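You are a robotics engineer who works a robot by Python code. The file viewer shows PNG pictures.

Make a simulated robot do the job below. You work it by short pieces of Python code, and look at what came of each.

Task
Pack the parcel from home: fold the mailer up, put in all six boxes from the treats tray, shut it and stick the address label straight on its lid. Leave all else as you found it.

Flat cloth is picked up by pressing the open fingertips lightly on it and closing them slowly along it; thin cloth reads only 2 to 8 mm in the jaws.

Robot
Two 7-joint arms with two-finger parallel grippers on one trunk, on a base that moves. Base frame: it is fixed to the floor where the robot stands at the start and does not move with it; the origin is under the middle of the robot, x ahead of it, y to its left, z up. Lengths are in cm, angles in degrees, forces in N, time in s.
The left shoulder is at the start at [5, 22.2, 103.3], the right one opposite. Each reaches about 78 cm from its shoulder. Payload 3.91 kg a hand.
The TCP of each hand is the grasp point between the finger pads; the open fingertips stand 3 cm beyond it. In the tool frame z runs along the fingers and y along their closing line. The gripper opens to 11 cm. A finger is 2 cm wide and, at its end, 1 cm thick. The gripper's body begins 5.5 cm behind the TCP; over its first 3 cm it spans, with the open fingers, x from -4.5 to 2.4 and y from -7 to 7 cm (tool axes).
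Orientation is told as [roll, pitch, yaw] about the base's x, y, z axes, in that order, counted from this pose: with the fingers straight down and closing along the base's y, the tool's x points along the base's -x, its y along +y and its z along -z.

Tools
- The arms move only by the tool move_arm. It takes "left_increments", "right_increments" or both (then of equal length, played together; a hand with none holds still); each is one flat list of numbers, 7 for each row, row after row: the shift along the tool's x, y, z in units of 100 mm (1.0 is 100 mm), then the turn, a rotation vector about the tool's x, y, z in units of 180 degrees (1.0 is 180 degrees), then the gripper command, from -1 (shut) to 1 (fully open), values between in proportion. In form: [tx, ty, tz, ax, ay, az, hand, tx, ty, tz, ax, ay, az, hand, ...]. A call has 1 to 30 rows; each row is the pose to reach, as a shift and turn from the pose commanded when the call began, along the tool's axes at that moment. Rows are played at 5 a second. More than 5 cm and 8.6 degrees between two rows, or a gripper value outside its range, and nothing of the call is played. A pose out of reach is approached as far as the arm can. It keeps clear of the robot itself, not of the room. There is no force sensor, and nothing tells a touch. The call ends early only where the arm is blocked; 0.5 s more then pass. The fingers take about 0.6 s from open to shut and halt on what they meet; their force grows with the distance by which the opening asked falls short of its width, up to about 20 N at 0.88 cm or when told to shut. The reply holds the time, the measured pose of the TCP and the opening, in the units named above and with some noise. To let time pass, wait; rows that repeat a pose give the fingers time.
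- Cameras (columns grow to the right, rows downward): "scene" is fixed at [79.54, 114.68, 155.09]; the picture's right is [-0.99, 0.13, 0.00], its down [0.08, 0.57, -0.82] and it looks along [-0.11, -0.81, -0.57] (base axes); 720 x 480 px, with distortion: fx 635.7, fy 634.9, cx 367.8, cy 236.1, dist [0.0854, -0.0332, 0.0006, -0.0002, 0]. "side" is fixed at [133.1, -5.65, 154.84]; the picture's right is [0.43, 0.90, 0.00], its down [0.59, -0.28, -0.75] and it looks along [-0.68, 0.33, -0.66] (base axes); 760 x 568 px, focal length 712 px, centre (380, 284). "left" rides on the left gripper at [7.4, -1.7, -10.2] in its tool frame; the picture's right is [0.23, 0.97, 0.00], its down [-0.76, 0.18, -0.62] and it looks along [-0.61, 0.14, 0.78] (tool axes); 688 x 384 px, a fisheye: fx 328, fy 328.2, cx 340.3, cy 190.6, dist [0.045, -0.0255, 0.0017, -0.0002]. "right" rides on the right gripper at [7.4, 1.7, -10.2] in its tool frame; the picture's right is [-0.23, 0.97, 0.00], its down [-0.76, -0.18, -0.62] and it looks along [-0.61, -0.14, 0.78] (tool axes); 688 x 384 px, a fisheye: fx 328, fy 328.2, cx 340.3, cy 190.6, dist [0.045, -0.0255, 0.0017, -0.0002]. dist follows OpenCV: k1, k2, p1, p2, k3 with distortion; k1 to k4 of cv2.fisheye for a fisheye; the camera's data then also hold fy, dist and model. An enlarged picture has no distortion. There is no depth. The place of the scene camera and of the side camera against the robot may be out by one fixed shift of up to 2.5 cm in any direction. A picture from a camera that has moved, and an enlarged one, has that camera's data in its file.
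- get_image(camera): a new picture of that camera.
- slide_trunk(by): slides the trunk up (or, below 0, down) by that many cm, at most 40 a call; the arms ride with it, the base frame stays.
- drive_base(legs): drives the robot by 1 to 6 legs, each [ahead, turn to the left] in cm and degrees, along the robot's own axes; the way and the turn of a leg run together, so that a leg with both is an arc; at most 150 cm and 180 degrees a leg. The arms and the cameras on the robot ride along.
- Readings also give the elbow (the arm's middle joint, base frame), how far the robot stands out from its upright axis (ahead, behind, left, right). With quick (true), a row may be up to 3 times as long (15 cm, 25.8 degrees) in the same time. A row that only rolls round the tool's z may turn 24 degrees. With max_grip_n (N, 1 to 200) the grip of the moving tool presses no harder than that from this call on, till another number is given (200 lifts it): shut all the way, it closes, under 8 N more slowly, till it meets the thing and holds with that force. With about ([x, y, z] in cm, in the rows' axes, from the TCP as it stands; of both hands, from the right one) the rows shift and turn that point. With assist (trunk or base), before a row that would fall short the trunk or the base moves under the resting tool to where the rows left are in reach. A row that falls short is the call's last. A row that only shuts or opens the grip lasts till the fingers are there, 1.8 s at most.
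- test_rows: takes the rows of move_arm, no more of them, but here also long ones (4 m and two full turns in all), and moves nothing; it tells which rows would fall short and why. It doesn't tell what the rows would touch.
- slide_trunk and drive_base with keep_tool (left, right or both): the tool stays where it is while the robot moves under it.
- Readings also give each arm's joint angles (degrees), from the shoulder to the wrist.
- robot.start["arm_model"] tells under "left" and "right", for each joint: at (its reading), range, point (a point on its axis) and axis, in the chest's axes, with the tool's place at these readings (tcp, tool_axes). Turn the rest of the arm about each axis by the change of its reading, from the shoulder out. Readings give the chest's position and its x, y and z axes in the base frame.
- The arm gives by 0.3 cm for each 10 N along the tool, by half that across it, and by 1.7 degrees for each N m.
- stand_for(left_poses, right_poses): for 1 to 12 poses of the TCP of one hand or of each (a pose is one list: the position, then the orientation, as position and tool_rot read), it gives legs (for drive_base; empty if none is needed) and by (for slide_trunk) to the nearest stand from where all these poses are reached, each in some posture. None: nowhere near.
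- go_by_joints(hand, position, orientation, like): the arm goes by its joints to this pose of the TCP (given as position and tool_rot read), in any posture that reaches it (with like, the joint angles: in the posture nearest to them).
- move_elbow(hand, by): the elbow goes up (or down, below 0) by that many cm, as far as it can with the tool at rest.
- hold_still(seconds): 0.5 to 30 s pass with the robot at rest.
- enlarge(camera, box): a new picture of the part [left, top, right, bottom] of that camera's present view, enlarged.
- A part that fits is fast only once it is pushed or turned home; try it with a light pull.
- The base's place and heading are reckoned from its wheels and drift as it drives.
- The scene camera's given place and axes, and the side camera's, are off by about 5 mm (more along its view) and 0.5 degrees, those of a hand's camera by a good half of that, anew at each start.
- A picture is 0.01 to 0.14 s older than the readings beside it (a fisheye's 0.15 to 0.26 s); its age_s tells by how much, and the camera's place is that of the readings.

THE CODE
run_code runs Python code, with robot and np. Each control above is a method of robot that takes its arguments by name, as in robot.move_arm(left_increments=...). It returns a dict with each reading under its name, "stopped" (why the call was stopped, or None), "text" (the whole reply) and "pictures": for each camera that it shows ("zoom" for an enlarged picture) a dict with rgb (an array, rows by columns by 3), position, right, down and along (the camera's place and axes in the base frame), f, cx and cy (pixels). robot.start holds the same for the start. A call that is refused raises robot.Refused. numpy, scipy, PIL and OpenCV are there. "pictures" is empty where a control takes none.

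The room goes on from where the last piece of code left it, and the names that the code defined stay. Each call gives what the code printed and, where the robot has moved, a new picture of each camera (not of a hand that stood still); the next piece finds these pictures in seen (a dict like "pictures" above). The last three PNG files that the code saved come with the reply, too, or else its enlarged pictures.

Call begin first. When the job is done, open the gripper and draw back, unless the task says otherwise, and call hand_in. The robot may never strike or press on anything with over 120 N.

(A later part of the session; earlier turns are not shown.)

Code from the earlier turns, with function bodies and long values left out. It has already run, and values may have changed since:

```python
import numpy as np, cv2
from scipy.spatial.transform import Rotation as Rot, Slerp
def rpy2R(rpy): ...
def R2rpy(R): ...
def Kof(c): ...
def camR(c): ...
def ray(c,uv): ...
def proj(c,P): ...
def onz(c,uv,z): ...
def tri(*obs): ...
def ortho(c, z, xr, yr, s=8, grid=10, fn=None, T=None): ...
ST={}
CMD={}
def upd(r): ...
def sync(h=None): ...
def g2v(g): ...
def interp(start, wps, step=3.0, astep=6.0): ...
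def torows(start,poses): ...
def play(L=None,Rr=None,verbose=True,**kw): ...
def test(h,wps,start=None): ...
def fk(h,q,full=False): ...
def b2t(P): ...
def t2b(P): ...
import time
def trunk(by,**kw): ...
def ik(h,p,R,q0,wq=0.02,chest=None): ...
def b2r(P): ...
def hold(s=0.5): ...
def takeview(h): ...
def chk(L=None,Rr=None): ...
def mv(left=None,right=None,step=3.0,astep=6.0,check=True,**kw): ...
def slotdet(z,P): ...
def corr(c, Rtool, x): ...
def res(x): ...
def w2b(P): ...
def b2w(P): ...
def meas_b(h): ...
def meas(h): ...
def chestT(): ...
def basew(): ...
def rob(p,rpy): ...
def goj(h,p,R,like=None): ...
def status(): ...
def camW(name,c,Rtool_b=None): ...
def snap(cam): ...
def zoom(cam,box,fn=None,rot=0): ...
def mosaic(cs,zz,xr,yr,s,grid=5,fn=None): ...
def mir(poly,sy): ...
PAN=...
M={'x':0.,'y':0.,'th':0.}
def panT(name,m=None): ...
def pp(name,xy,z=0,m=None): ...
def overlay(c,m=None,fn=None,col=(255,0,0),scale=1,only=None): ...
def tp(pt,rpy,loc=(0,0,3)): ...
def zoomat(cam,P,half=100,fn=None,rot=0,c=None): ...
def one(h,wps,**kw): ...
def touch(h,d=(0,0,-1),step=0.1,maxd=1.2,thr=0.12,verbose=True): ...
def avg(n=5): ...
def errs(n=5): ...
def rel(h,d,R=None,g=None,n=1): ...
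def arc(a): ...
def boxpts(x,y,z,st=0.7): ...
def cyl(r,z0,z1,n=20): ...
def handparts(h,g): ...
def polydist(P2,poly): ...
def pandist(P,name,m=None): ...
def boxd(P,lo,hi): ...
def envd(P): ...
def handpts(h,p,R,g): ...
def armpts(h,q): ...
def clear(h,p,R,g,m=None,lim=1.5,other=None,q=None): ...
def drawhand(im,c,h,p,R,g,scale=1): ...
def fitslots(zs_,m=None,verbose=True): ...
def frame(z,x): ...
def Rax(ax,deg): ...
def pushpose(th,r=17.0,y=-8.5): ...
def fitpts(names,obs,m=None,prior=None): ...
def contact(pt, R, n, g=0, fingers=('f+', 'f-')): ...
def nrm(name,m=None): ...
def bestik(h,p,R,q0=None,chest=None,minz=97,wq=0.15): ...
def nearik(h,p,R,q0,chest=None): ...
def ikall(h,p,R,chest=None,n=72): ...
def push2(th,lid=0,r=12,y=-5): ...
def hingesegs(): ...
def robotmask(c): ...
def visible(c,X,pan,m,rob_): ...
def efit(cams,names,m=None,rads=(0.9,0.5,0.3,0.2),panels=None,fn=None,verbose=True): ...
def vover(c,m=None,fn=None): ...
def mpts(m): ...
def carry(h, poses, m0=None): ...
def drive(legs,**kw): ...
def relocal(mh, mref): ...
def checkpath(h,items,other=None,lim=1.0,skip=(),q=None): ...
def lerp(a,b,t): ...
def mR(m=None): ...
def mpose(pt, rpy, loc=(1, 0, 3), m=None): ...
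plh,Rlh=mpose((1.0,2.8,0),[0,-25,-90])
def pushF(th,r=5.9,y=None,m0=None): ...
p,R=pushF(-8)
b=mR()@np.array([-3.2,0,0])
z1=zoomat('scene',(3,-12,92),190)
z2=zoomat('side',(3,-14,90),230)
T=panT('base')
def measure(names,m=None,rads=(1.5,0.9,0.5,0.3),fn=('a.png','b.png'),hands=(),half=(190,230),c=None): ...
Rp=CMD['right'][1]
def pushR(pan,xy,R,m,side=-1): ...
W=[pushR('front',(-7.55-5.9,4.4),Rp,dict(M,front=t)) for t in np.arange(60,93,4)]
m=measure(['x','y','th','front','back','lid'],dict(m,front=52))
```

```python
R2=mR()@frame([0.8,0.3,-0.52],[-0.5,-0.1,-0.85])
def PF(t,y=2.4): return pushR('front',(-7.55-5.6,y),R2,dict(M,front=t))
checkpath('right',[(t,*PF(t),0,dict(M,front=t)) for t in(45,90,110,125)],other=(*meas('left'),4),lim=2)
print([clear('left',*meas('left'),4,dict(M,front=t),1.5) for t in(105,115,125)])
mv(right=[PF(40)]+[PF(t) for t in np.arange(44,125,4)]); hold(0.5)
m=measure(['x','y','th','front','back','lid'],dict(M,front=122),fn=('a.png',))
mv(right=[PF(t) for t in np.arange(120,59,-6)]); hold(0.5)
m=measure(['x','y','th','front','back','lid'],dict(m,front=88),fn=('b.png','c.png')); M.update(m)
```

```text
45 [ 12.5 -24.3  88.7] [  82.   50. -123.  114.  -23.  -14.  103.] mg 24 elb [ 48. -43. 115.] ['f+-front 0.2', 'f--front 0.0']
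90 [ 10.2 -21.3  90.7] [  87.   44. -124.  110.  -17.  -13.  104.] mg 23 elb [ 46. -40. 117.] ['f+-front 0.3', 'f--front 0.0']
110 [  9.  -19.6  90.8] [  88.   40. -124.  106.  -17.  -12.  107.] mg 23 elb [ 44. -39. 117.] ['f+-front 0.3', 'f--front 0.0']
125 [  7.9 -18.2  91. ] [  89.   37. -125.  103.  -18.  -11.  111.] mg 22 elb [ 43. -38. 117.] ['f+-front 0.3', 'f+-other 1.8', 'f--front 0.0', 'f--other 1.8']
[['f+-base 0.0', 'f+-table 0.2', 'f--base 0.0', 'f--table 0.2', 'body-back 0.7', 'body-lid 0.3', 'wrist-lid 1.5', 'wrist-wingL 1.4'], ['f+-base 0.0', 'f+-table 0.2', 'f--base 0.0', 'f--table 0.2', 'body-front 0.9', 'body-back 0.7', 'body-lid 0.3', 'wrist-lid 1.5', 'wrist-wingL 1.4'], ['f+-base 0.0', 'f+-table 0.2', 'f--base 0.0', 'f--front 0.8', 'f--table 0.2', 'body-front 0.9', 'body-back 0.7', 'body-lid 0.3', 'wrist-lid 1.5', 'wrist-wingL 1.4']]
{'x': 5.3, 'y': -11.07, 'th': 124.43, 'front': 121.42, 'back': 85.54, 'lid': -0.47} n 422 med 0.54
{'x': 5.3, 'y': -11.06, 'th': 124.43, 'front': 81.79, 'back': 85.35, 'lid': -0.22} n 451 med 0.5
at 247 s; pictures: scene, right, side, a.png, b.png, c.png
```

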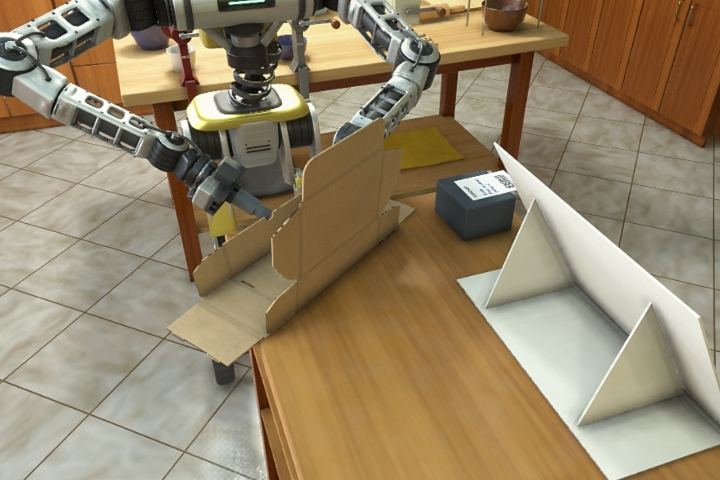

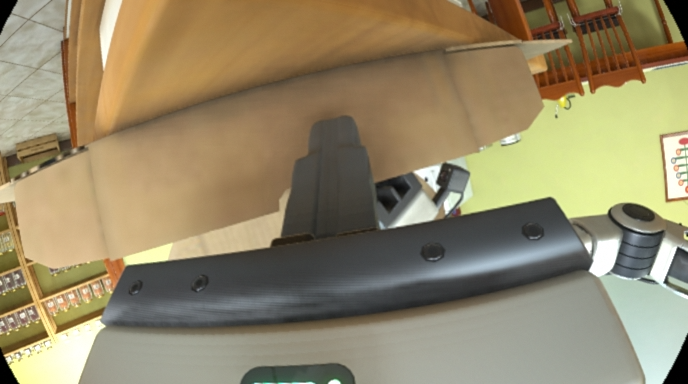

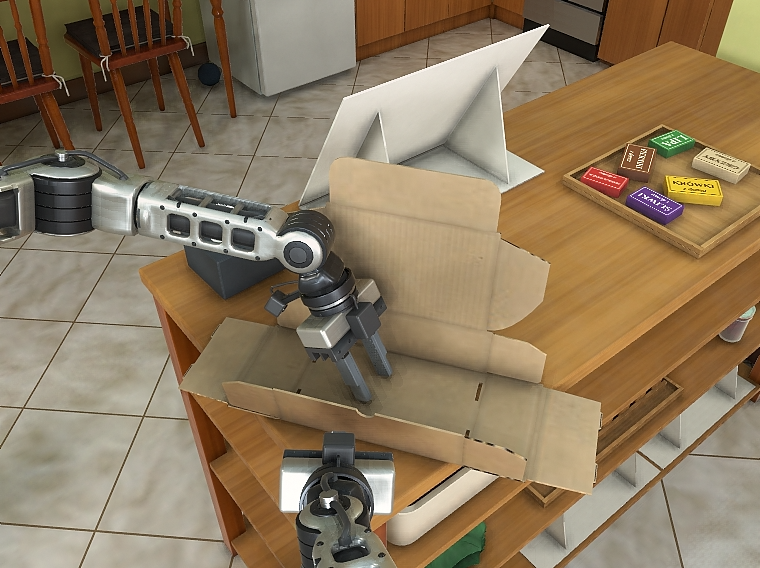

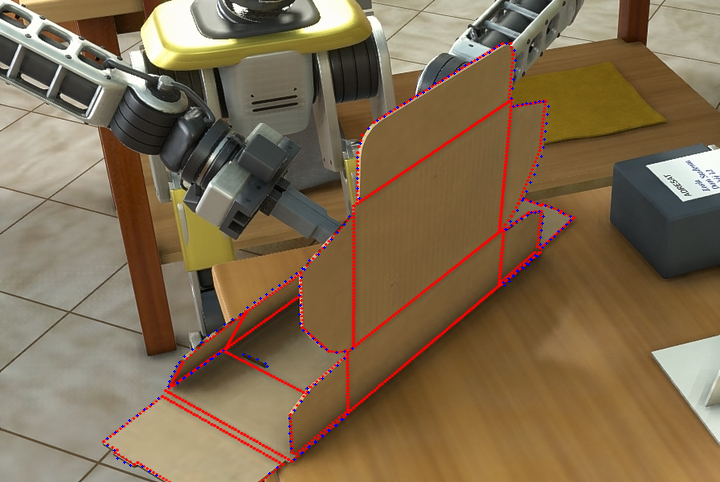

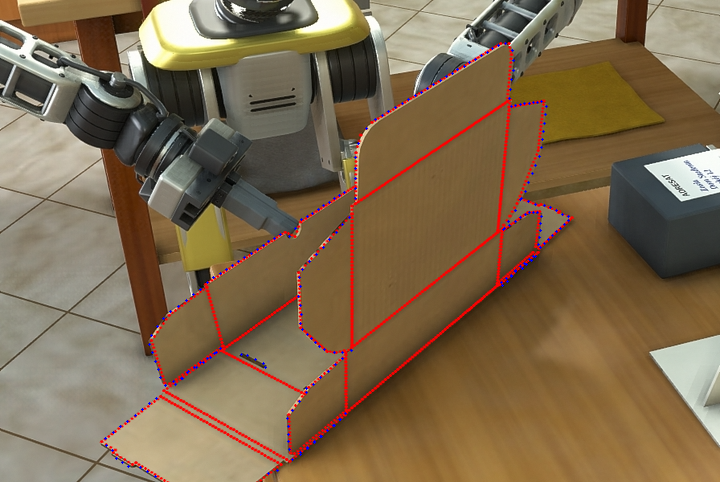

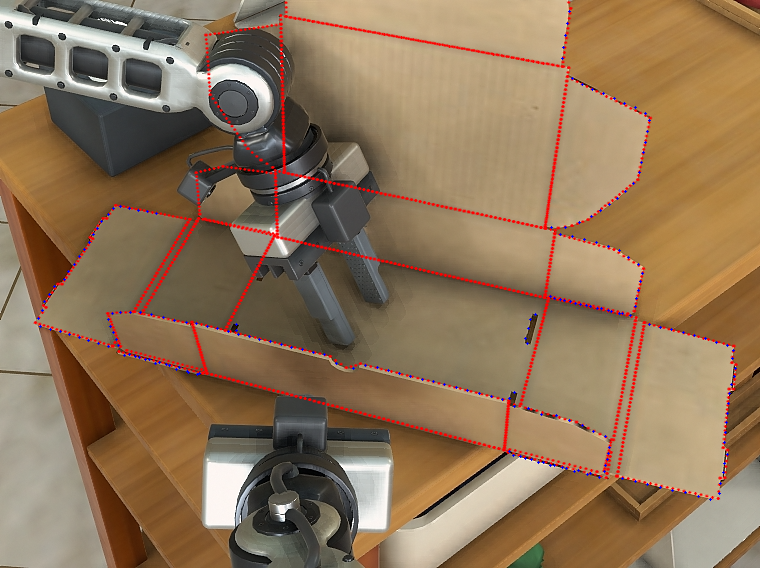

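```python
mv(left=[rel('left',[0,0,0.9],n=2),(None,None,2.8,3),rel('left',[0,0,0],n=4)])
print(clear('left',*meas('left'),2.8,dict(M,front=131),1.5))
mv(right=[PF(t) for t in list(np.arange(70,129,4))+[130,132]]); hold(0.5)
m=measure(['x','y','th','front','back','lid'],dict(M,front=130),fn=None)
mv(right=[PF(t) for t in np.arange(126,59,-6)]); hold(0.5)
m=measure(['x','y','th','front','back','lid'],dict(m,front=88),fn=('b.png',)); M.update(m)
```

```text
['f+-base 0.0', 'f+-table 0.2', 'f--base 0.0', 'f--front 0.6', 'f--table 0.2', 'body-front 1.4', 'body-back 0.8', 'body-lid 0.4']
{'x': 5.3, 'y': -10.98, 'th': 124.63, 'front': 130.05, 'back': 85.25, 'lid': -0.19} n 413 med 0.55
{'x': 5.26, 'y': -10.93, 'th': 124.64, 'front': 90.4, 'back': 85.88, 'lid': -0.89} n 444 med 0.53
at 257 s; pictures: scene, left, side, b.png
```

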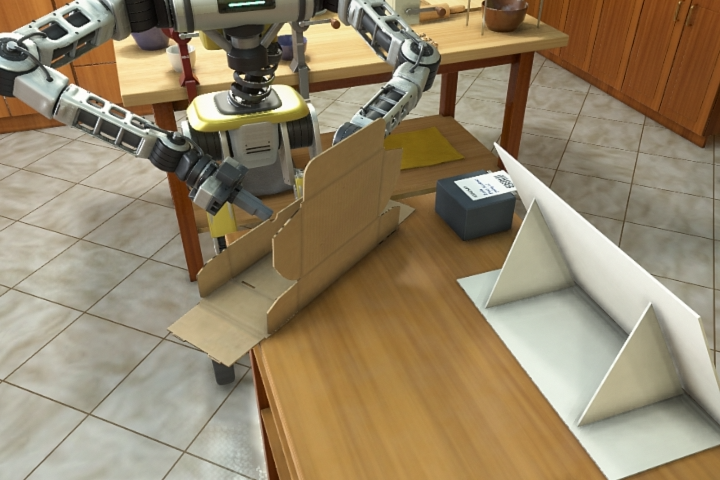

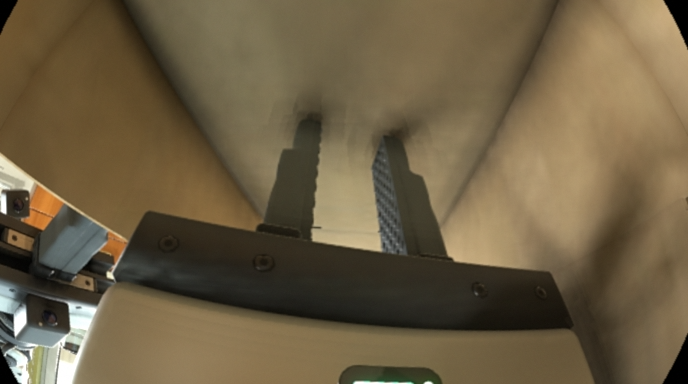

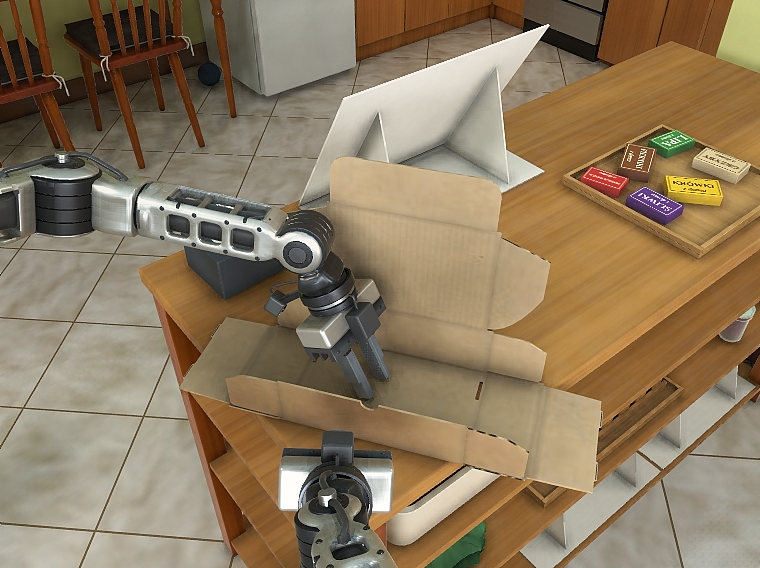

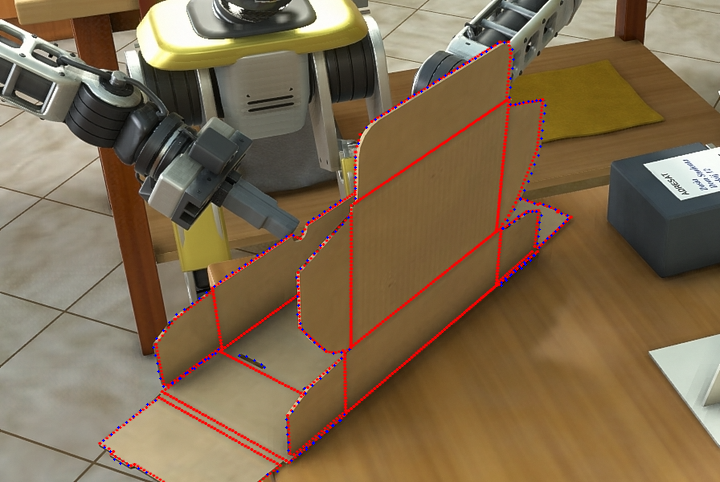

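```python
def mv3(v,m=None): return mR(m)@np.array(v,float)
p=CMD['left'][0]
W=[(p+[0,0,1.2],None,None,2),(p+[0,0,1.2]+mv3([-1.5,0,2]),None),(p+mv3([-3,6,9]),None),(p+mv3([-5,16,12]),None,0)]
checkpath('left',[(i,w[0],CMD['left'][1],2.8,M) for i,w in enumerate(W)],lim=1.5)
mv(left=W)
prh,Rrh=mpose((0.5,-5,0),[0,-15,0])
W=[(CMD['right'][0]+mv3([-2,0,8]),None,None),(prh+mv3([-4,0,12]),Rrh,11),(prh+mv3([0,0,7]),Rrh,11),(prh+[0,0,0.3],Rrh,11),(prh+[0,0,-0.7],Rrh,11,5)]
checkpath('right',[(i,w[0],CMD['right'][1] if w[1] is None else w[1],w[2] or 0,M) for i,w in enumerate(W)],lim=1.5,other=(*meas('left'),0))
mv(right=W); status()
m=measure(['x','y','th','front','back','lid'],fn=('a.png',)); M.update(m)
```

```text
0 [  2.4 -12.3  88. ] [ 71.  18. -84.  67.  84. -60. -24.] mg 41 elb [-26. -35. 109.] ['f+-base 0.5', 'f+-table 0.8', 'f--base 0.5', 'f--table 0.8', 'body-back 1.0', 'body-lid 0.5', 'arm-lid 1.1', 'arm-tuck 1.3', 'arm-wingL 1.1']
1 [  3.3 -13.6  90. ] [ 73.  19. -84.  72.  83. -62. -20.] mg 42 elb [-26. -35. 110.] []
2 [ -0.8 -18.2  95.8] [ 77.  32. -82.  93.  84. -67. -11.] mg 48 elb [-33. -37. 113.] []
3 [ -7.9 -25.5  98.8] [ 79.  51. -81. 116.  87. -68.  -7.] mg 28 elb [-41. -42. 115.] []
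0 [ 12.7 -25.1  97.7] [ 108.   52. -136.  126.   -6.  -14.  100.] mg 11 elb [ 49. -44. 123.] []
1 [ 11.3 -10.8  99.5] [ 94.  22. -97.  74.  91. -71.  17.] mg 44 elb [ 35. -34. 120.] []
2 [ 9.  -7.5 94.5] [ 88.  12. -98.  57.  90. -67.  11.] mg 35 elb [ 30. -33. 117.] []
3 [ 9.  -7.5 87.8] [  81.   10. -100.   52.   88.  -61.    9.] mg 33 elb [ 29. -33. 113.] ['f+-base 0.4', 'f+-table 0.6', 'f--base 0.4', 'f--outR 0.5', 'f--table 0.6']
4 [ 9.  -7.5 86.8] [  80.    9. -101.   51.   88.  -60.    8.] mg 32 elb [ 29. -34. 113.] ['f+-base 0.0', 'f+-table 0.0', 'f--base 0.0', 'f--outR 0.3', 'f--table 0.0']
left p [ -7.92 -25.66  98.85] rpy [ -0.2 -24.9  18.9] open 0.0 err [-0.02 -0.12  0.09] J [77.8, 51.2, -80.3, 116.0, 86.5, -68.8, -7.3] elb [-40. -43. 114.]
right p [ 9.06 -7.4  87.33] rpy [  0.  -15.2 124.7] open 10.97 err [0.08 0.12 0.5 ] J [90.3, 5.7, -124.3, 51.3, 111.6, -49.0, 6.0] elb [ 27. -33. 118.]
base [  3.71 -66.96  89.52] chest z 118.49 t 264.2
{'x': 5.29, 'y': -10.97, 'th': 124.72, 'front': 90.57, 'back': 86.5, 'lid': -1.83} n 395 med 0.51
at 264 s; pictures: scene, right, left, side, a.png
```

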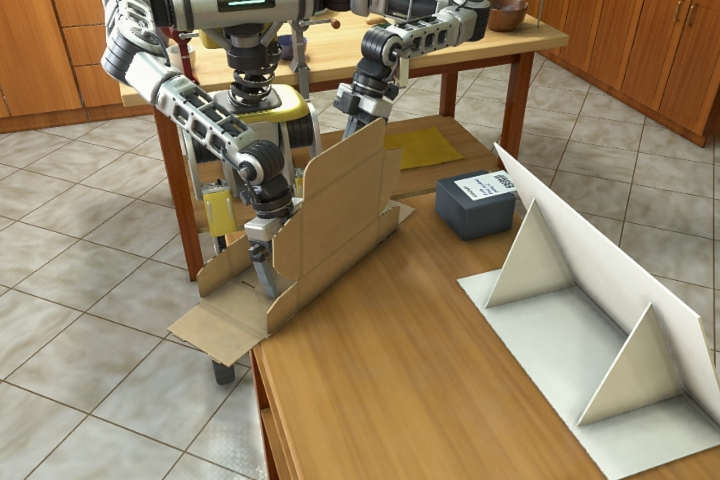

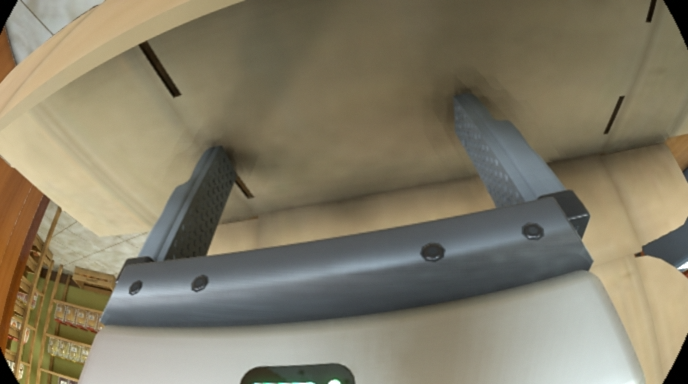

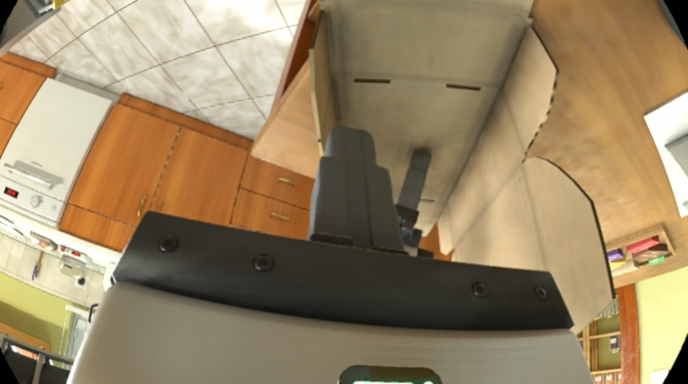

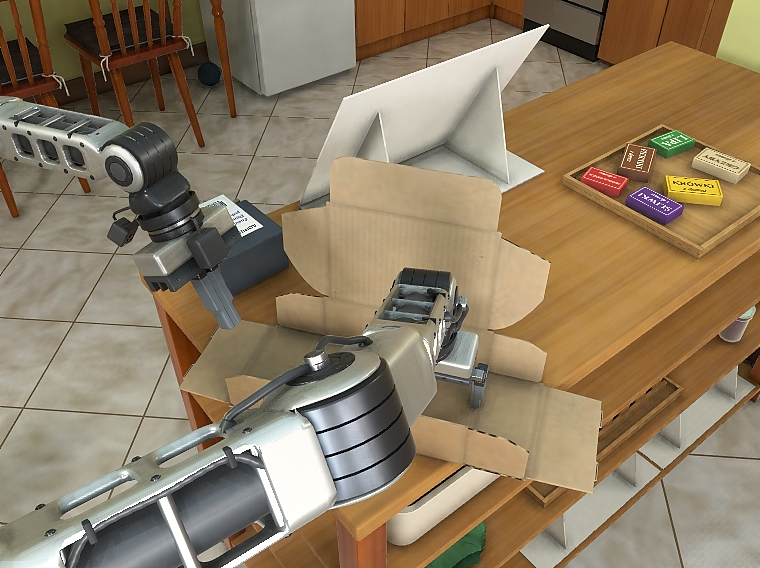

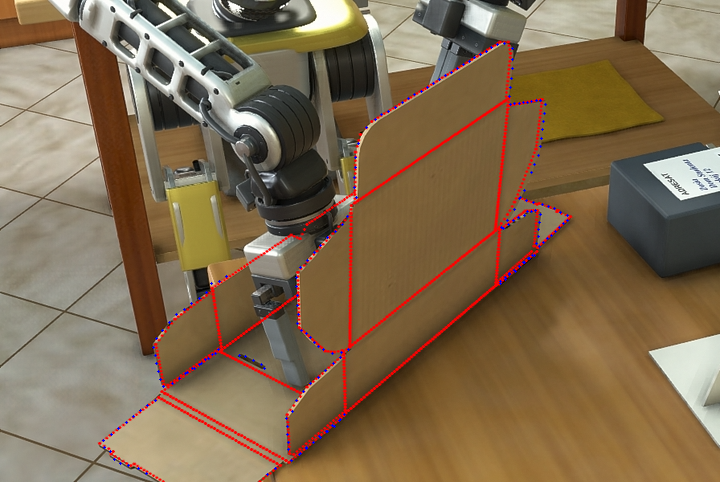

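```python
def earpose(ear,phi,m0=None,r=5.2,hgt=3.0):
    m=dict(m0 or M); m[ear]=phi; sy=1 if ear[2]=='L' else -1; back=ear[0]=='b'; t=np.clip(phi/130,0,1.1)
    if back: z=lerp([-0.25,-0.62*sy,-0.74],[0.2,-0.55*sy,-0.8],t)
    else: z=lerp([0.3,-0.3*sy,-0.9],[-0.05,-0.5*sy,-0.86],t)
    R=mR(m)@frame(z,(0,sy,0))
    xy=((7.55+hgt)*(1 if back else -1),(11.5+r)*sy)
    return contact(pp(ear,xy,-0.3,m),R,nrm(ear,m)),R
oth=(*meas('right'),11)
checkpath('left',[(t,*earpose('beL',t),0,dict(M,beL=max(t,0))) for t in(-12,0,20,45,70,90,110,135)],other=oth,lim=1.5)
checkpath('left',[(t,*earpose('feL',t),0,dict(M,beL=90,feL=max(t,0))) for t in(-12,0,20,45,70,90,110,135)],other=oth,lim=1.5)
```

```text
-12 [-15.5 -12.   89.6] [ 61.  43. -68.  68. 108. -62. -38.] mg 53 elb [-37. -42. 108.] ['f--beL 1.1', 'body-block 0.0', 'cam-block 0.0']
0 [-15.2 -13.1  89.5] [ 60.  45. -70.  72. 109. -60. -36.] mg 55 elb [-38. -42. 108.] ['f+-beL 1.0', 'f--beL 0.0', 'body-block 0.0', 'cam-block 0.3']
20 [-14.6 -15.3  89.1] [ 59.  49. -73.  83. 103. -53. -31.] mg 61 elb [-40. -44. 108.] ['f+-beL 0.9', 'f--beL 0.0', 'body-block 0.1']
45 [-12.7 -16.8  89.2] [ 61.  51. -76.  93.  91. -47. -21.] mg 51 elb [-40. -45. 109.] ['f+-beL 0.7', 'f--beL 0.0']
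70 [-10.2 -17.3  89.4] [ 61.  49. -78.  98.  76. -46.  -9.] mg 46 elb [-40. -44. 109.] ['f+-beL 0.3', 'f--beL 0.0']
90 [ -7.9 -17.2  89.4] [ 61.  46. -78. 101.  65. -49.  -1.] mg 43 elb [-38. -43. 108.] ['f+-beL 0.0', 'f--beL 0.0', 'body-wingL 0.6']
110 [ -6.2 -16.7  89.4] [ 60.  42. -78. 101.  56. -52.   4.] mg 43 elb [-37. -42. 107.] ['f+-beL 0.0', 'f--beL 0.3']
135 [ -4.8 -15.   89.2] [ 62.  37. -80.  98.  48. -54.   7.] mg 46 elb [-35. -40. 107.] ['f+-beL 0.0', 'f--beL 0.7', 'body-wingL 1.2']
-12 [ -2.2 -29.4  90. ] [ 66.  32. -91. 123.  41. -86.  34.] mg 21 elb [-32. -38. 108.] ['f+-feL 1.1']
0 [ -3.3 -28.8  89.8] [ 67.  34. -91. 123.  41. -85.  33.] mg 21 elb [-34. -39. 108.] ['f+-feL 0.0', 'f--feL 0.9']
20 [ -5.3 -27.7  89.5] [ 65.  40. -89. 123.  44. -78.  28.] mg 21 elb [-36. -41. 109.] ['f+-feL 0.0', 'f--feL 0.9']
45 [ -6.  -25.4  89.4] [ 65.  43. -85. 118.  49. -71.  22.] mg 26 elb [-37. -41. 109.] ['f+-feL 0.0', 'f--feL 0.7']
70 [ -5.7 -23.   89.5] [ 64.  42. -83. 112.  55. -65.  15.] mg 32 elb [-37. -41. 109.] ['f+-feL 0.0', 'f--feL 0.3']
90 [ -4.8 -21.   89.5] [ 63.  40. -80. 106.  60. -63.  10.] mg 38 elb [-36. -41. 108.] ['f+-feL 0.0', 'f--feL 0.0']
110 [ -3.9 -19.6  89.4] [ 62.  38. -77. 101.  65. -61.   6.] mg 43 elb [-35. -41. 107.] ['f+-feL 0.3', 'f+-beL 1.2', 'f--feL 0.0']
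135 [ -1.9 -19.   89.3] [ 61.  35. -75.  97.  68. -59.   4.] mg 47 elb [-34. -40. 106.] ['f+-feL 0.7', 'f--feL 0.0']
at 264 s; pictures: none, as the robot has not moved
```

```python
from scipy.spatial import cKDTree
def densem(m,skip=(),st=0.5):
    out=[]
    for n,(par,hg,poly) in PAN.items():
        if n in skip: continue
        if n not in DENS:
            P=np.array(poly,float); g=np.stack(np.meshgrid(np.arange(P[:,0].min(),P[:,0].max(),st),np.arange(P[:,1].min(),P[:,1].max(),st)),-1).reshape(-1,2)
            g=g[polydist(g,poly)==0]; e=np.vstack([np.linspace(P[i],P[(i+1)%len(P)],max(2,int(np.linalg.norm(P[i]-P[(i+1)%len(P)])/0.3))) for i in range(len(P))])
            g=np.vstack([g,e]); DENS[n]=np.c_[g,np.full(len(g),-0.15)]
        T=panT(n,m); out.append(DENS[n]@T[:3,:3].T+T[:3,3])
    return np.vstack(out)
DENS={}
def hand_sd(h,Q,g,fingers=True):
    # distance of points Q (tool axes) to the hand's boxes
    w=g/2; s=-1 if h=='left' else 1; b=max(5.8,w+1.5)
    B=[((-2.4,-b,-8),(2.4,b,-5.5)),((-3,-5.8,-11.5),(3,5.8,-8)),((-4.5,-1.8,-10),(-2.4,1.8,-5.5)),((-3.6,-3.6,-17),(3.6,3.6,-11.5)),((-4.6,-4.6,-23),(4.6,4.6,-17)),((6.3,s*1.9-2,-13),(10.3,s*1.9+2,-9)),((3.5,s*1.2-1,-14),(7,s*1.2+1,-12))]
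    if fingers: B+=[((-1,w,0),(1,w+1,3)),((-1,w,-5.5),(1,w+1.5,0)),((-1,-w-1,0),(1,-w,3)),((-1,-w-1.5,-5.5),(1,-w,0))]
    d=np.full(len(Q),1e9)
    for lo,hi in B:
        e=np.maximum(np.array(lo)-Q,Q-np.array(hi)); d=np.minimum(d,np.linalg.norm(np.maximum(e,0),axis=1)+np.minimum(e.max(1),0))
    return d.min()
ENVP=np.vstack([boxpts((-38.5,-23.7),(-18.5,-6.8),(84,91.8),0.8),np.array([(x,y,84+(x+35.8)*2) for x in np.arange(-35.8,-22.4,0.5) for y in np.arange(3.2,45,1.5)]),boxpts((-36,-18.4),(3.2,45),(84.3,84.5),1.5)])
def optori(h,stations,z0,z1,x0,x1,other=None,g=0,iters=250,cap=1.8,seed=0,wdev=0.4):
    # stations: (t, point, normal, model, touched panels)
    rs=np.random.RandomState(seed); pre=[]
    OP=np.vstack(list(handpts('left' if h=='right' else 'right',*other).values())) if other else np.zeros((0,3))
    for t,pt,n,m,tch in stations:
        A=np.vstack([densem(m,tch),ENVP,OP]); A=A[np.linalg.norm(A-pt,axis=1)<30]; B=densem(m,[k for k in PAN if k not in tch]); pre.append((A,B))
    Ra,Rb=frame(z0,x0),frame(z1,x1)
    def RR(x,t):
        a=Rot.from_rotvec(x[:3]).as_matrix()@Ra; b=Rot.from_rotvec(x[3:]).as_matrix()@Rb
        return a@Rot.from_rotvec(Rot.from_matrix(a.T@b).as_rotvec()*t).as_matrix()
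    CR=np.array([(x,y,z) for x,y,z in [(a,b,-5.5) for a in(-2.4,2.4) for b in(-5.8,5.8)]+[(a,b,-11.5) for a in(-3,3) for b in(-5.8,5.8)]+[(10.3,b,c) for b in(-3.9,3.9) for c in(-9,-13)]+[(-4.5,0,-5.5)]])
    def ev(x,verbose=False):
        cs=[];pen=0
        for (t,pt,n,m,tch),(A,B) in zip(stations,pre):
            R=RR(x,t); p=contact(pt,R,n,g); C=CR@R.T+p; on=(C[:,0]<19)&(C[:,1]>-26.5)
            c=min(hand_sd(h,(A-p)@R,g)-0.15,hand_sd(h,(B-p)@R,g,False)-0.15,(C[on,2].min()-84.05) if on.any() else 9)
            lean=R[:,2]@n; pen+=5*max(0,0.12-lean); cs.append(c)
            if t in(stations[0][0],stations[-1][0]) or verbose:
                Q,E,mg=ikall(h,p,R,n=24); mgb=(mg-3*np.maximum(0,99-E[:,2])).max() if len(Q) else -30; pen+=0.1*max(0,15-mgb)
                if verbose: print(round(t,2),'clear',round(c,2),'lean',round(lean,2),'mg',round(mgb),'z_m',R[:,2]@mR(),'x_m',R[:,0]@mR())
        cs=np.minimum(cs,cap); return cs.min()+0.3*cs.mean()-pen-wdev*(x@x)
    x=np.zeros(6); best=ev(x); sg=0.25
    for i in range(iters):
        y=x+rs.randn(6)*sg*(rs.rand(6)<0.6)*(1-0.8*i/iters); v=ev(y)
        if v>best: x,best=y,v
    ev(x,True); return lambda t: RR(x,t)
def earst(ear,phi,m0=None,r=5.2,hgt=3.0):
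    m=dict(m0 or M); m[ear]=phi; sy=1 if ear[2]=='L' else -1
    xy=((7.55+hgt)*(1 if ear[0]=='b' else -1),(11.5+r)*sy)
    return (phi/130,pp(ear,xy,-0.3,m),nrm(ear,m),m,[ear])
t0=time.time()
Rbe=optori('left',[earst('beL',a) for a in(-10,15,45,75,100,133)],mv3([-0.15,-0.6,-0.78]),mv3([0.3,-0.5,-0.8]),mv3([0,1,0]),mv3([0,1,0]),other=oth); print(time.time()-t0)
def EP(ear,phi,Rf,**kw):
    t,pt,n,m,_=earst(ear,phi,**kw); R=Rf(t); return contact(pt,R,n),R
checkpath('left',[(t,*EP('beL',t,Rbe),0,dict(M,beL=max(t,0))) for t in(-10,0,20,45,70,90,110,135)],other=oth,lim=1.8)
```

```text
-0.08 clear 1.02 lean 0.12 mg 48 z_m [-0.26 -0.45 -0.86] x_m [-0.08  0.89 -0.44]
0.12 clear 1.06 lean 0.21 mg 54 z_m [-0.14 -0.49 -0.86] x_m [-0.03  0.87 -0.49]
0.35 clear 1.75 lean 0.34 mg 47 z_m [ 0.01 -0.54 -0.84] x_m [ 0.04  0.84 -0.54]
0.58 clear 1.23 lean 0.51 mg 39 z_m [ 0.15 -0.58 -0.8 ] x_m [ 0.11  0.81 -0.57]
0.77 clear 1.76 lean 0.66 mg 37 z_m [ 0.26 -0.61 -0.75] x_m [ 0.17  0.79 -0.59]
1.02 clear 1.12 lean 0.77 mg 39 z_m [ 0.39 -0.65 -0.65] x_m [ 0.26  0.76 -0.6 ]
32.07700705528259
-10 [-15.  -11.9  89.8] [ 67.  38. -73.  65. 101. -70. -36.] mg 45 elb [-35. -39. 110.] ['f--beL 0.9', 'body-wingL 1.4', 'body-block 1.2', 'cam-block 1.1']
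0 [-15.  -13.2  89.7] [ 66.  42. -75.  73.  99. -65. -32.] mg 50 elb [-37. -41. 110.] ['f+-beL 1.0', 'f--beL 0.0', 'body-wingL 0.7', 'body-block 1.3', 'cam-block 1.4']
20 [-14.4 -15.4  89.4] [ 63.  48. -75.  86.  91. -58. -25.] mg 57 elb [-39. -43. 109.] ['f+-beL 0.9', 'f--beL 0.0', 'body-wingL 1.3']
45 [-12.4 -16.9  89.5] [ 61.  50. -75.  97.  77. -52. -13.] mg 47 elb [-40. -44. 109.] ['f+-beL 0.7', 'f--beL 0.0', 'body-wingL 1.8']
70 [ -9.9 -17.5  89.5] [ 58.  48. -74. 104.  59. -51.  -2.] mg 40 elb [-40. -44. 108.] ['f+-beL 0.3', 'f--beL 0.0', 'body-wingL 1.3']
90 [ -7.7 -17.5  89.3] [ 55.  45. -75. 107.  46. -51.   6.] mg 37 elb [-38. -44. 106.] ['f+-beL 0.0', 'f--beL 0.0']
110 [ -6.1 -17.   89. ] [ 53.  42. -75. 107.  33. -52.  12.] mg 37 elb [-37. -43. 105.] ['f+-beL 0.0', 'f--base 1.6', 'f--beL 0.3', 'f--outL 1.6']
135 [ -4.7 -15.4  88.6] [ 51.  38. -76. 105.  19. -52.  17.] mg 39 elb [-35. -43. 104.] ['f+-base 1.7', 'f+-beL 0.0', 'f--base 1.3', 'f--beL 0.5', 'f--table 1.5', 'body-front 1.7', 'body-feL 1.1']
at 264 s; pictures: none, as the robot has not moved
```

```python
def pathclear(h,wps,m=None,lim=0.8,skip=()):
    m=m or M; o='left' if h=='right' else 'right'
    P=np.vstack([densem(m,skip),ENVP]+list(handpts(o,*meas(o),ST[o+'_opening']).values()))
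    ds=[]
    for p,R,g in interp(CMD[h],wps,1.0,4):
        A=P[np.linalg.norm(P-p,axis=1)<26]; d=hand_sd(h,(A-p)@R,g)-0.15 if len(A) else 9
        H=np.vstack(list(handpts(h,p,R,g).values())); ds.append(min(d,boxd(H,(-38,-25.2,0),(17.7,115,84.05))))
    ds=np.array(ds); print(h,'path clearance min %.1f at %d/%d'%(ds.min(),ds.argmin(),len(ds)), ds.round(1) if ds.min()<lim else ''); return ds.min()
p,R=EP('beL',-10,Rbe)
W=[(p-9*R[:,2]+mv3([-6,1,0]),R,0),(p-9*R[:,2],R),(p,R)]
if pathclear('left',W)>0.5:
    mv(left=W)
    mv(left=[EP('beL',t,Rbe) for t in np.arange(-5,129,4.6)]); hold(0.5)
    c=pp('base',(2,13),2)
    m=measure(['x','y','th','back','lid','beL'],dict(M,beL=128),hands=[('left',c,150)],fn=('a.png',))
    mv(left=[EP('beL',t,Rbe) for t in np.arange(122,59,-6)]); hold(0.5)
    m=measure(['x','y','th','back','lid','beL'],dict(m,beL=88),hands=[('left',c,150)],fn=('b.png','c.png'))
```

```text
left path clearance min 1.0 at 28/29 
{'x': 5.28, 'y': -10.96, 'th': 124.73, 'back': 89.8, 'lid': -1.67, 'beL': 134.89} n 370 med 0.5
{'x': 5.31, 'y': -10.98, 'th': 124.8, 'back': 87.37, 'lid': -1.87, 'beL': 89.23} n 382 med 0.5
at 278 s; pictures: scene, left, side, a.png, b.png, c.png
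```

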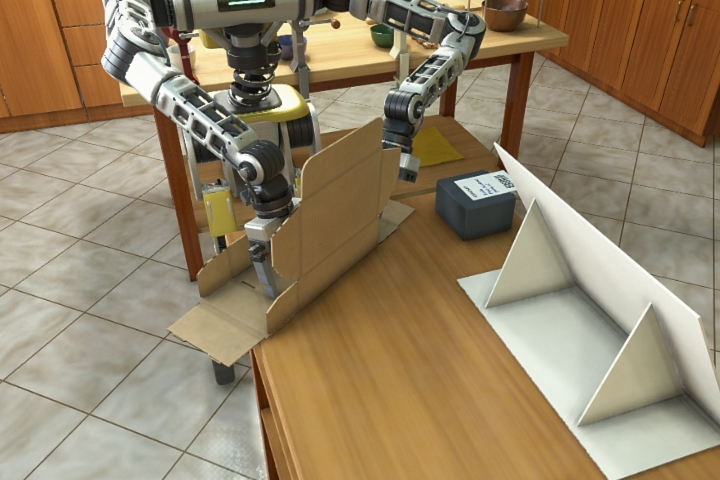

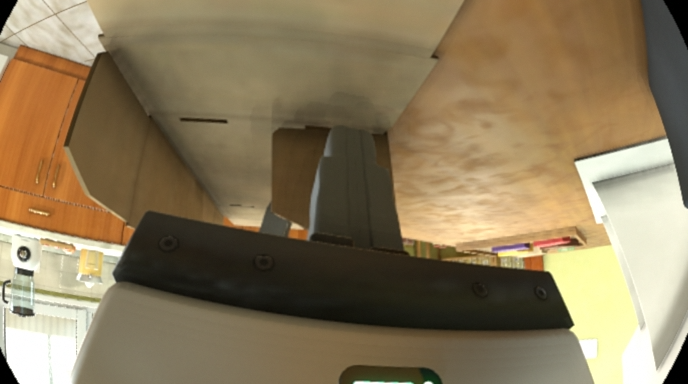

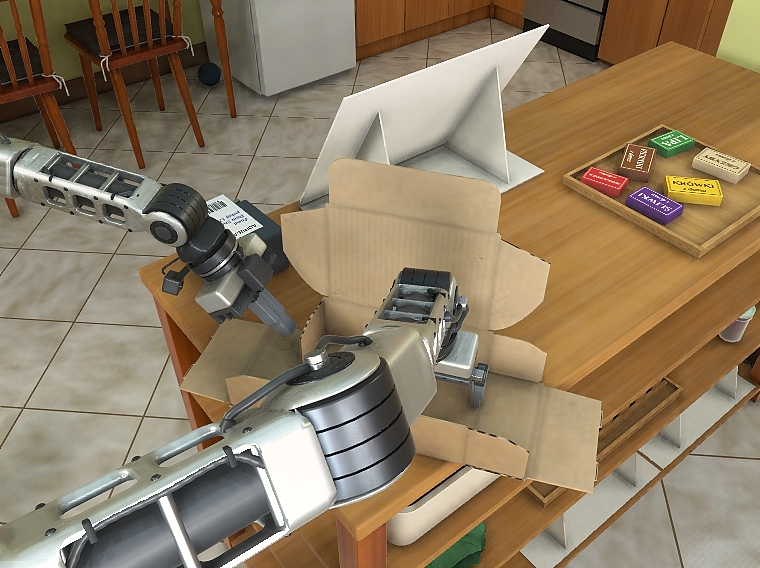

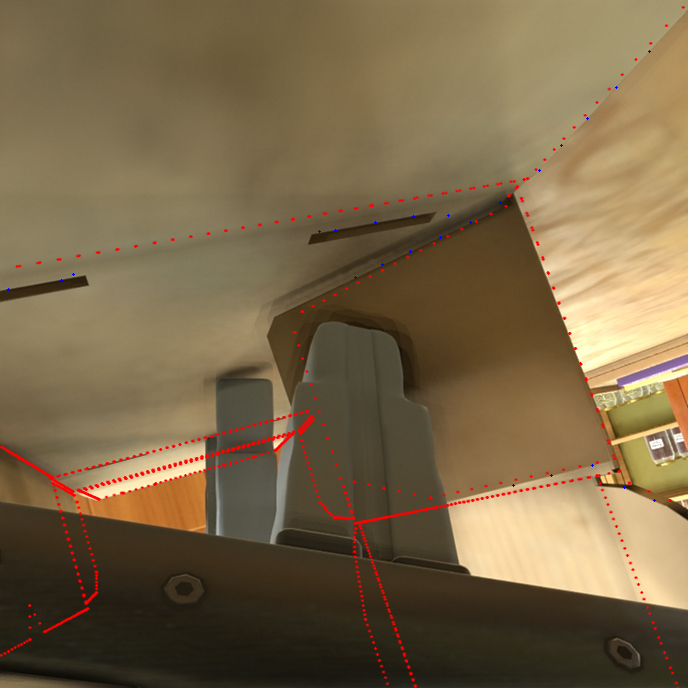

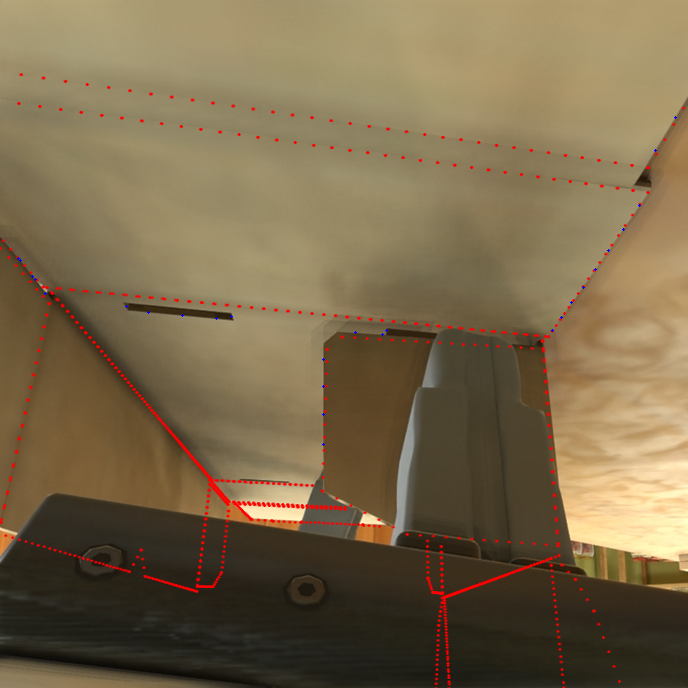

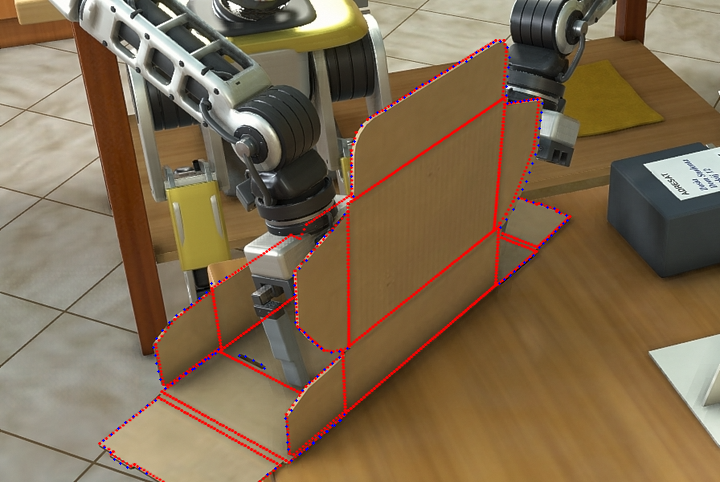

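```python
M.update(m)
p,R=earpose('feL',-12)
W=[(CMD['left'][0]+mv3([-3,3,1]),None),(CMD['left'][0]+mv3([-6,3,7]),None),(p+[0,0,6.5],R),(p,R)]
if pathclear('left',W)>0.5:
    mv(left=W)
    mv(left=[earpose('feL',t) for t in np.arange(-5,130,4.62)]); hold(0.5)
    mv(left=[earpose('feL',t) for t in np.arange(122,59,-6)]); hold(0.5)
    # look from above
    pv,Rv=mpose((0,9.0,10),[0,12,-90],loc=(0,0,3))
    W=[(CMD['left'][0]+mv3([0,1,8]),None),(pv+mv3([-1.5,8,0]),Rv,11)]
    pathclear('left',W); mv(left=W); hold(0.6)
    c=pp('base',(0,12),3)
    m=measure(['x','y','th','back','lid','beL','front','feL'],dict(M,feL=88),hands=[('left',c,130)],fn=('a.png',))
```

```text
left path clearance min 1.1 at 28/29 
left path clearance min 1.7 at 0/19 
{'x': 5.25, 'y': -10.82, 'th': 124.21, 'back': 86.83, 'lid': -1.21, 'beL': 86.68, 'front': 88.01, 'feL': 84.69} n 399 med 0.5
at 294 s; pictures: scene, left, side, a.png
```

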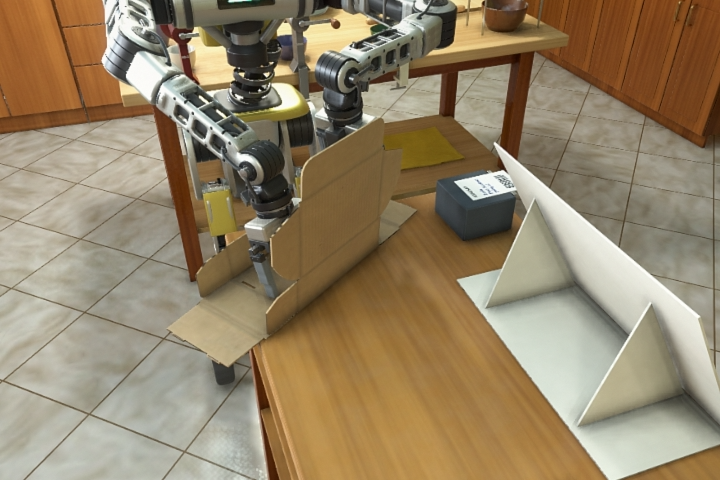

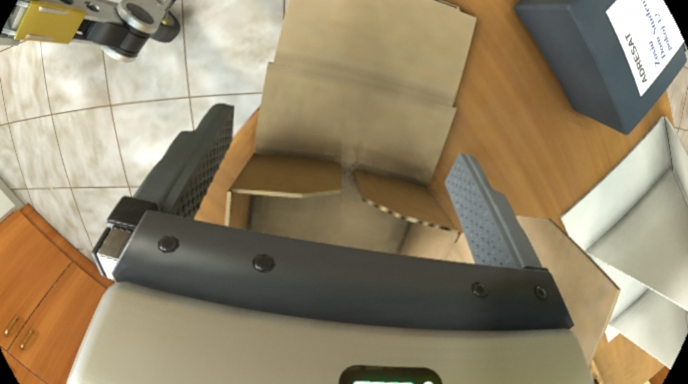

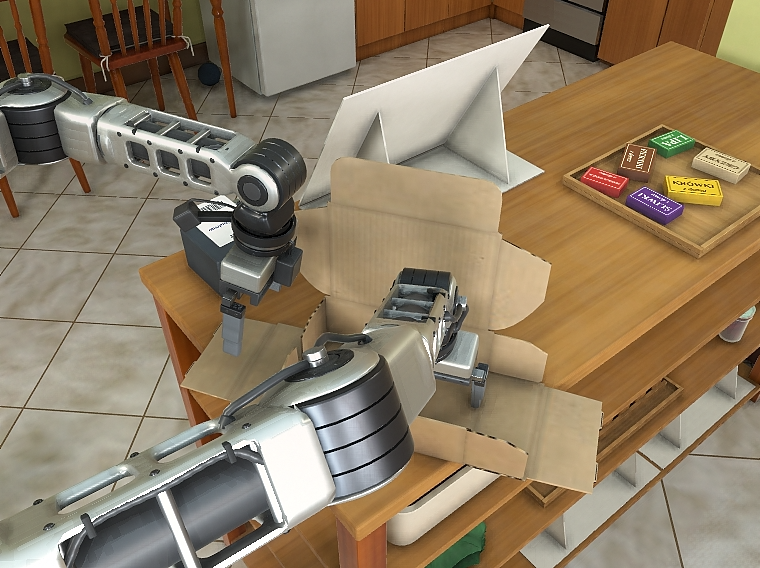

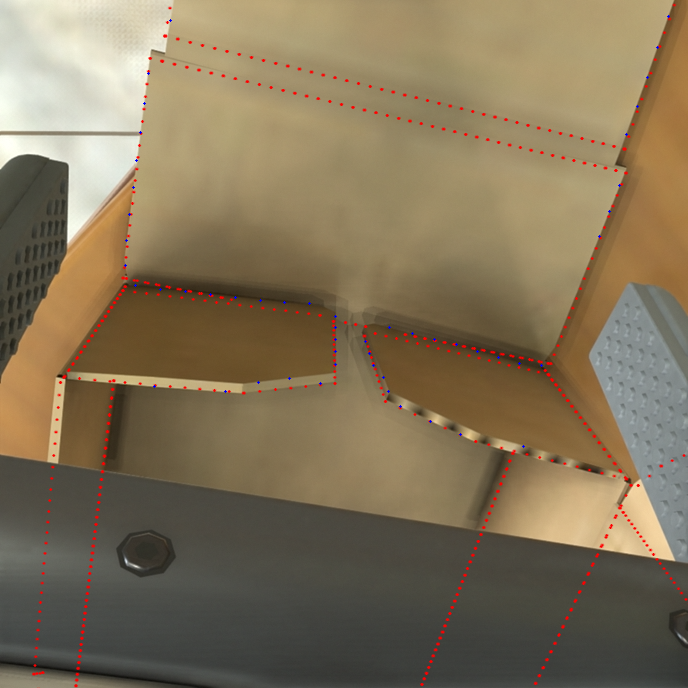

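```python
M.update(m)
def sidem(s,al,be,m0=None): 
    m=dict(m0 or M); m['out'+s]=al; m['sp'+s]=be/2; m['in'+s]=be/2; return m
def sideR(s,psi,m0=None):
    sy=1 if s=='L' else -1; a=np.radians(psi)
    return mR(m0)@frame((0,-sy*np.cos(a),-np.sin(a)),(-1,0,0))
def SP(s,al,be,x=-4,d=5,psi=None):
    sy=1 if s=='L' else -1; m=sidem(s,al,be)
    if psi is None: psi=max(np.clip(al-15,0,75)*20/75,be/2)
    R=sideR(s,psi)
    return contact(pp('in'+s,(x,(19.5+d)*sy),-0.3,m),R,nrm('in'+s,m)),R
traj=[(a,max(0,a)*20/90) for a in np.arange(-6,91,4)]+[(90,b) for b in np.arange(28,61,8)]
oth=(*meas('right'),11)
checkpath('left',[('%d/%d'%(a,b),*SP('L',a,b),0,sidem('L',max(a,0),b)) for a,b in traj[::4]+[(90,100)]],other=oth,lim=1.5)
p,R=SP('L',-6,0)
W=[(CMD['left'][0]+mv3([-4,8,0]),None,0),(p+mv3([0,4.5,8]),sideR('L',45)),(p+mv3([0,4,3]),R),(p+mv3([0,4,0]),R),(p,R)]
pathclear('left',W); print(chk(L=interp(CMD['left'],W+[SP('L',a,b) for a,b in traj])))
```

```text
-6/0 [-15.2 -29.5  81.7] [-14.  21.   1.  87. 122. -59. -19.] mg 42 elb [-29. -67.  92.] ['f--inL 1.1']
10/2 [-15.1 -29.5  85.5] [-17.  25.   1.  97. 120. -54. -11.] mg 44 elb [-31. -68.  93.] ['f+-inL 1.0', 'f--inL 0.0']
26/5 [-14.2 -28.9  89.3] [-17.  29.  -0. 106. 117. -47.  -1.] mg 38 elb [-33. -68.  94.] ['f+-inL 0.9', 'f--inL 0.0']
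42/9 [-12.3 -27.6  92.7] [-13.  35.  -5. 114. 107. -39.  15.] mg 30 elb [-36. -66.  95.] ['f+-inL 0.7', 'f--inL 0.0']
58/12 [ -9.8 -25.9  95.3] [ -6.  38. -11. 118.  90. -38.  36.] mg 26 elb [-36. -63.  95.] ['f+-inL 0.5', 'f--inL 0.0']
74/16 [ -6.8 -23.8  97.1] [  4.  34. -15. 119.  74. -44.  53.] mg 25 elb [-35. -59.  94.] ['f+-inL 0.3', 'f--inL 0.0']
90/20 [ -3.3 -21.5  97.8] [ 13.  28. -21. 117.  62. -51.  63.] mg 27 elb [-32. -55.  93.] ['f+-inL 0.0', 'f--inL 0.0']
90/52 [ -0.9 -19.9  97.3] [ 20.  23. -25. 113.  54. -57.  69.] mg 31 elb [-30. -51.  94.] ['f+-inL 0.0', 'f--inL 0.4']
90/100 [  1.3 -18.4  94.1] [ 35.  17. -36. 102.  45. -79.  80.] mg 36 elb [-26. -45.  96.] ['f+-inL 0.0', 'f--inL 0.8']
left path clearance min 1.0 at 53/54 
(True, 'every row is in reach')
at 294 s; pictures: scene, side
```

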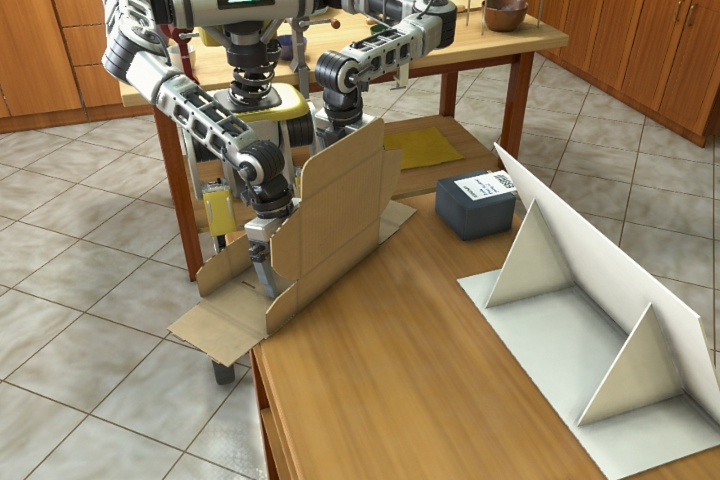

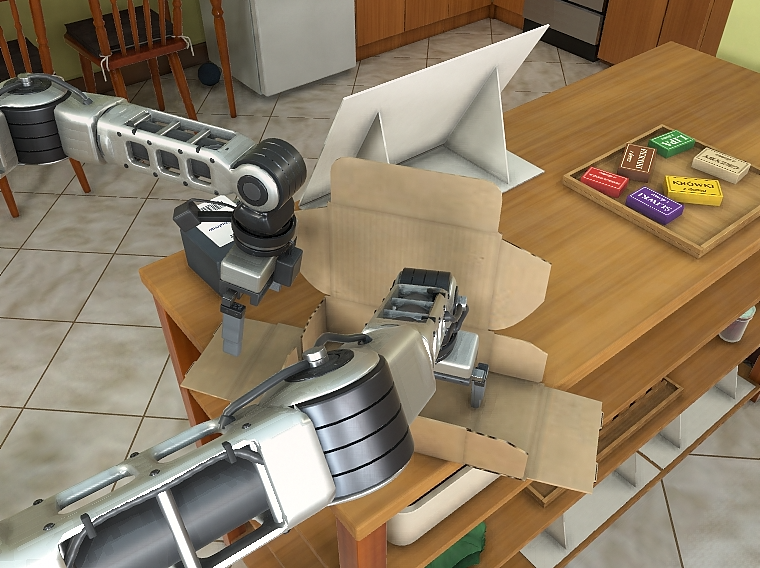

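```python
mv(left=W)
mv(left=[SP('L',a,b) for a,b in traj[:-5]]); hold(0.5)
c=pp('base',(0,12),6)
m=measure(['x','y','th','outL','spL','inL','front','back'],sidem('L',88,20),hands=[('left',c,170),('right',c,150)],fn=('a.png','b.png','c.png'))
status()
```

```text
{'x': 5.24, 'y': -10.8, 'th': 124.14, 'outL': 94.82, 'spL': -43.29, 'inL': 55.41, 'front': 86.02, 'back': 86.64} n 445 med 0.49
left p [ -3.45 -21.4   98.04] rpy [-70.3   0.  124.1] open 0.01 err [-0.14  0.08  0.22] J [86.6, 53.4, -116.6, 116.5, 140.1, 11.8, 28.3] elb [-41. -43. 117.]
right p [ 8.99 -7.23 87.46] rpy [ -0.1 -15.8 124.3] open 10.96 err [0.01 0.29 0.63] J [89.6, 5.5, -124.4, 50.5, 111.4, -48.3, 6.1] elb [ 27. -33. 118.]
base [  3.7  -66.96  89.52] chest z 118.99 t 307.2
at 307 s; pictures: scene, left, side, a.png, b.png, c.png
```

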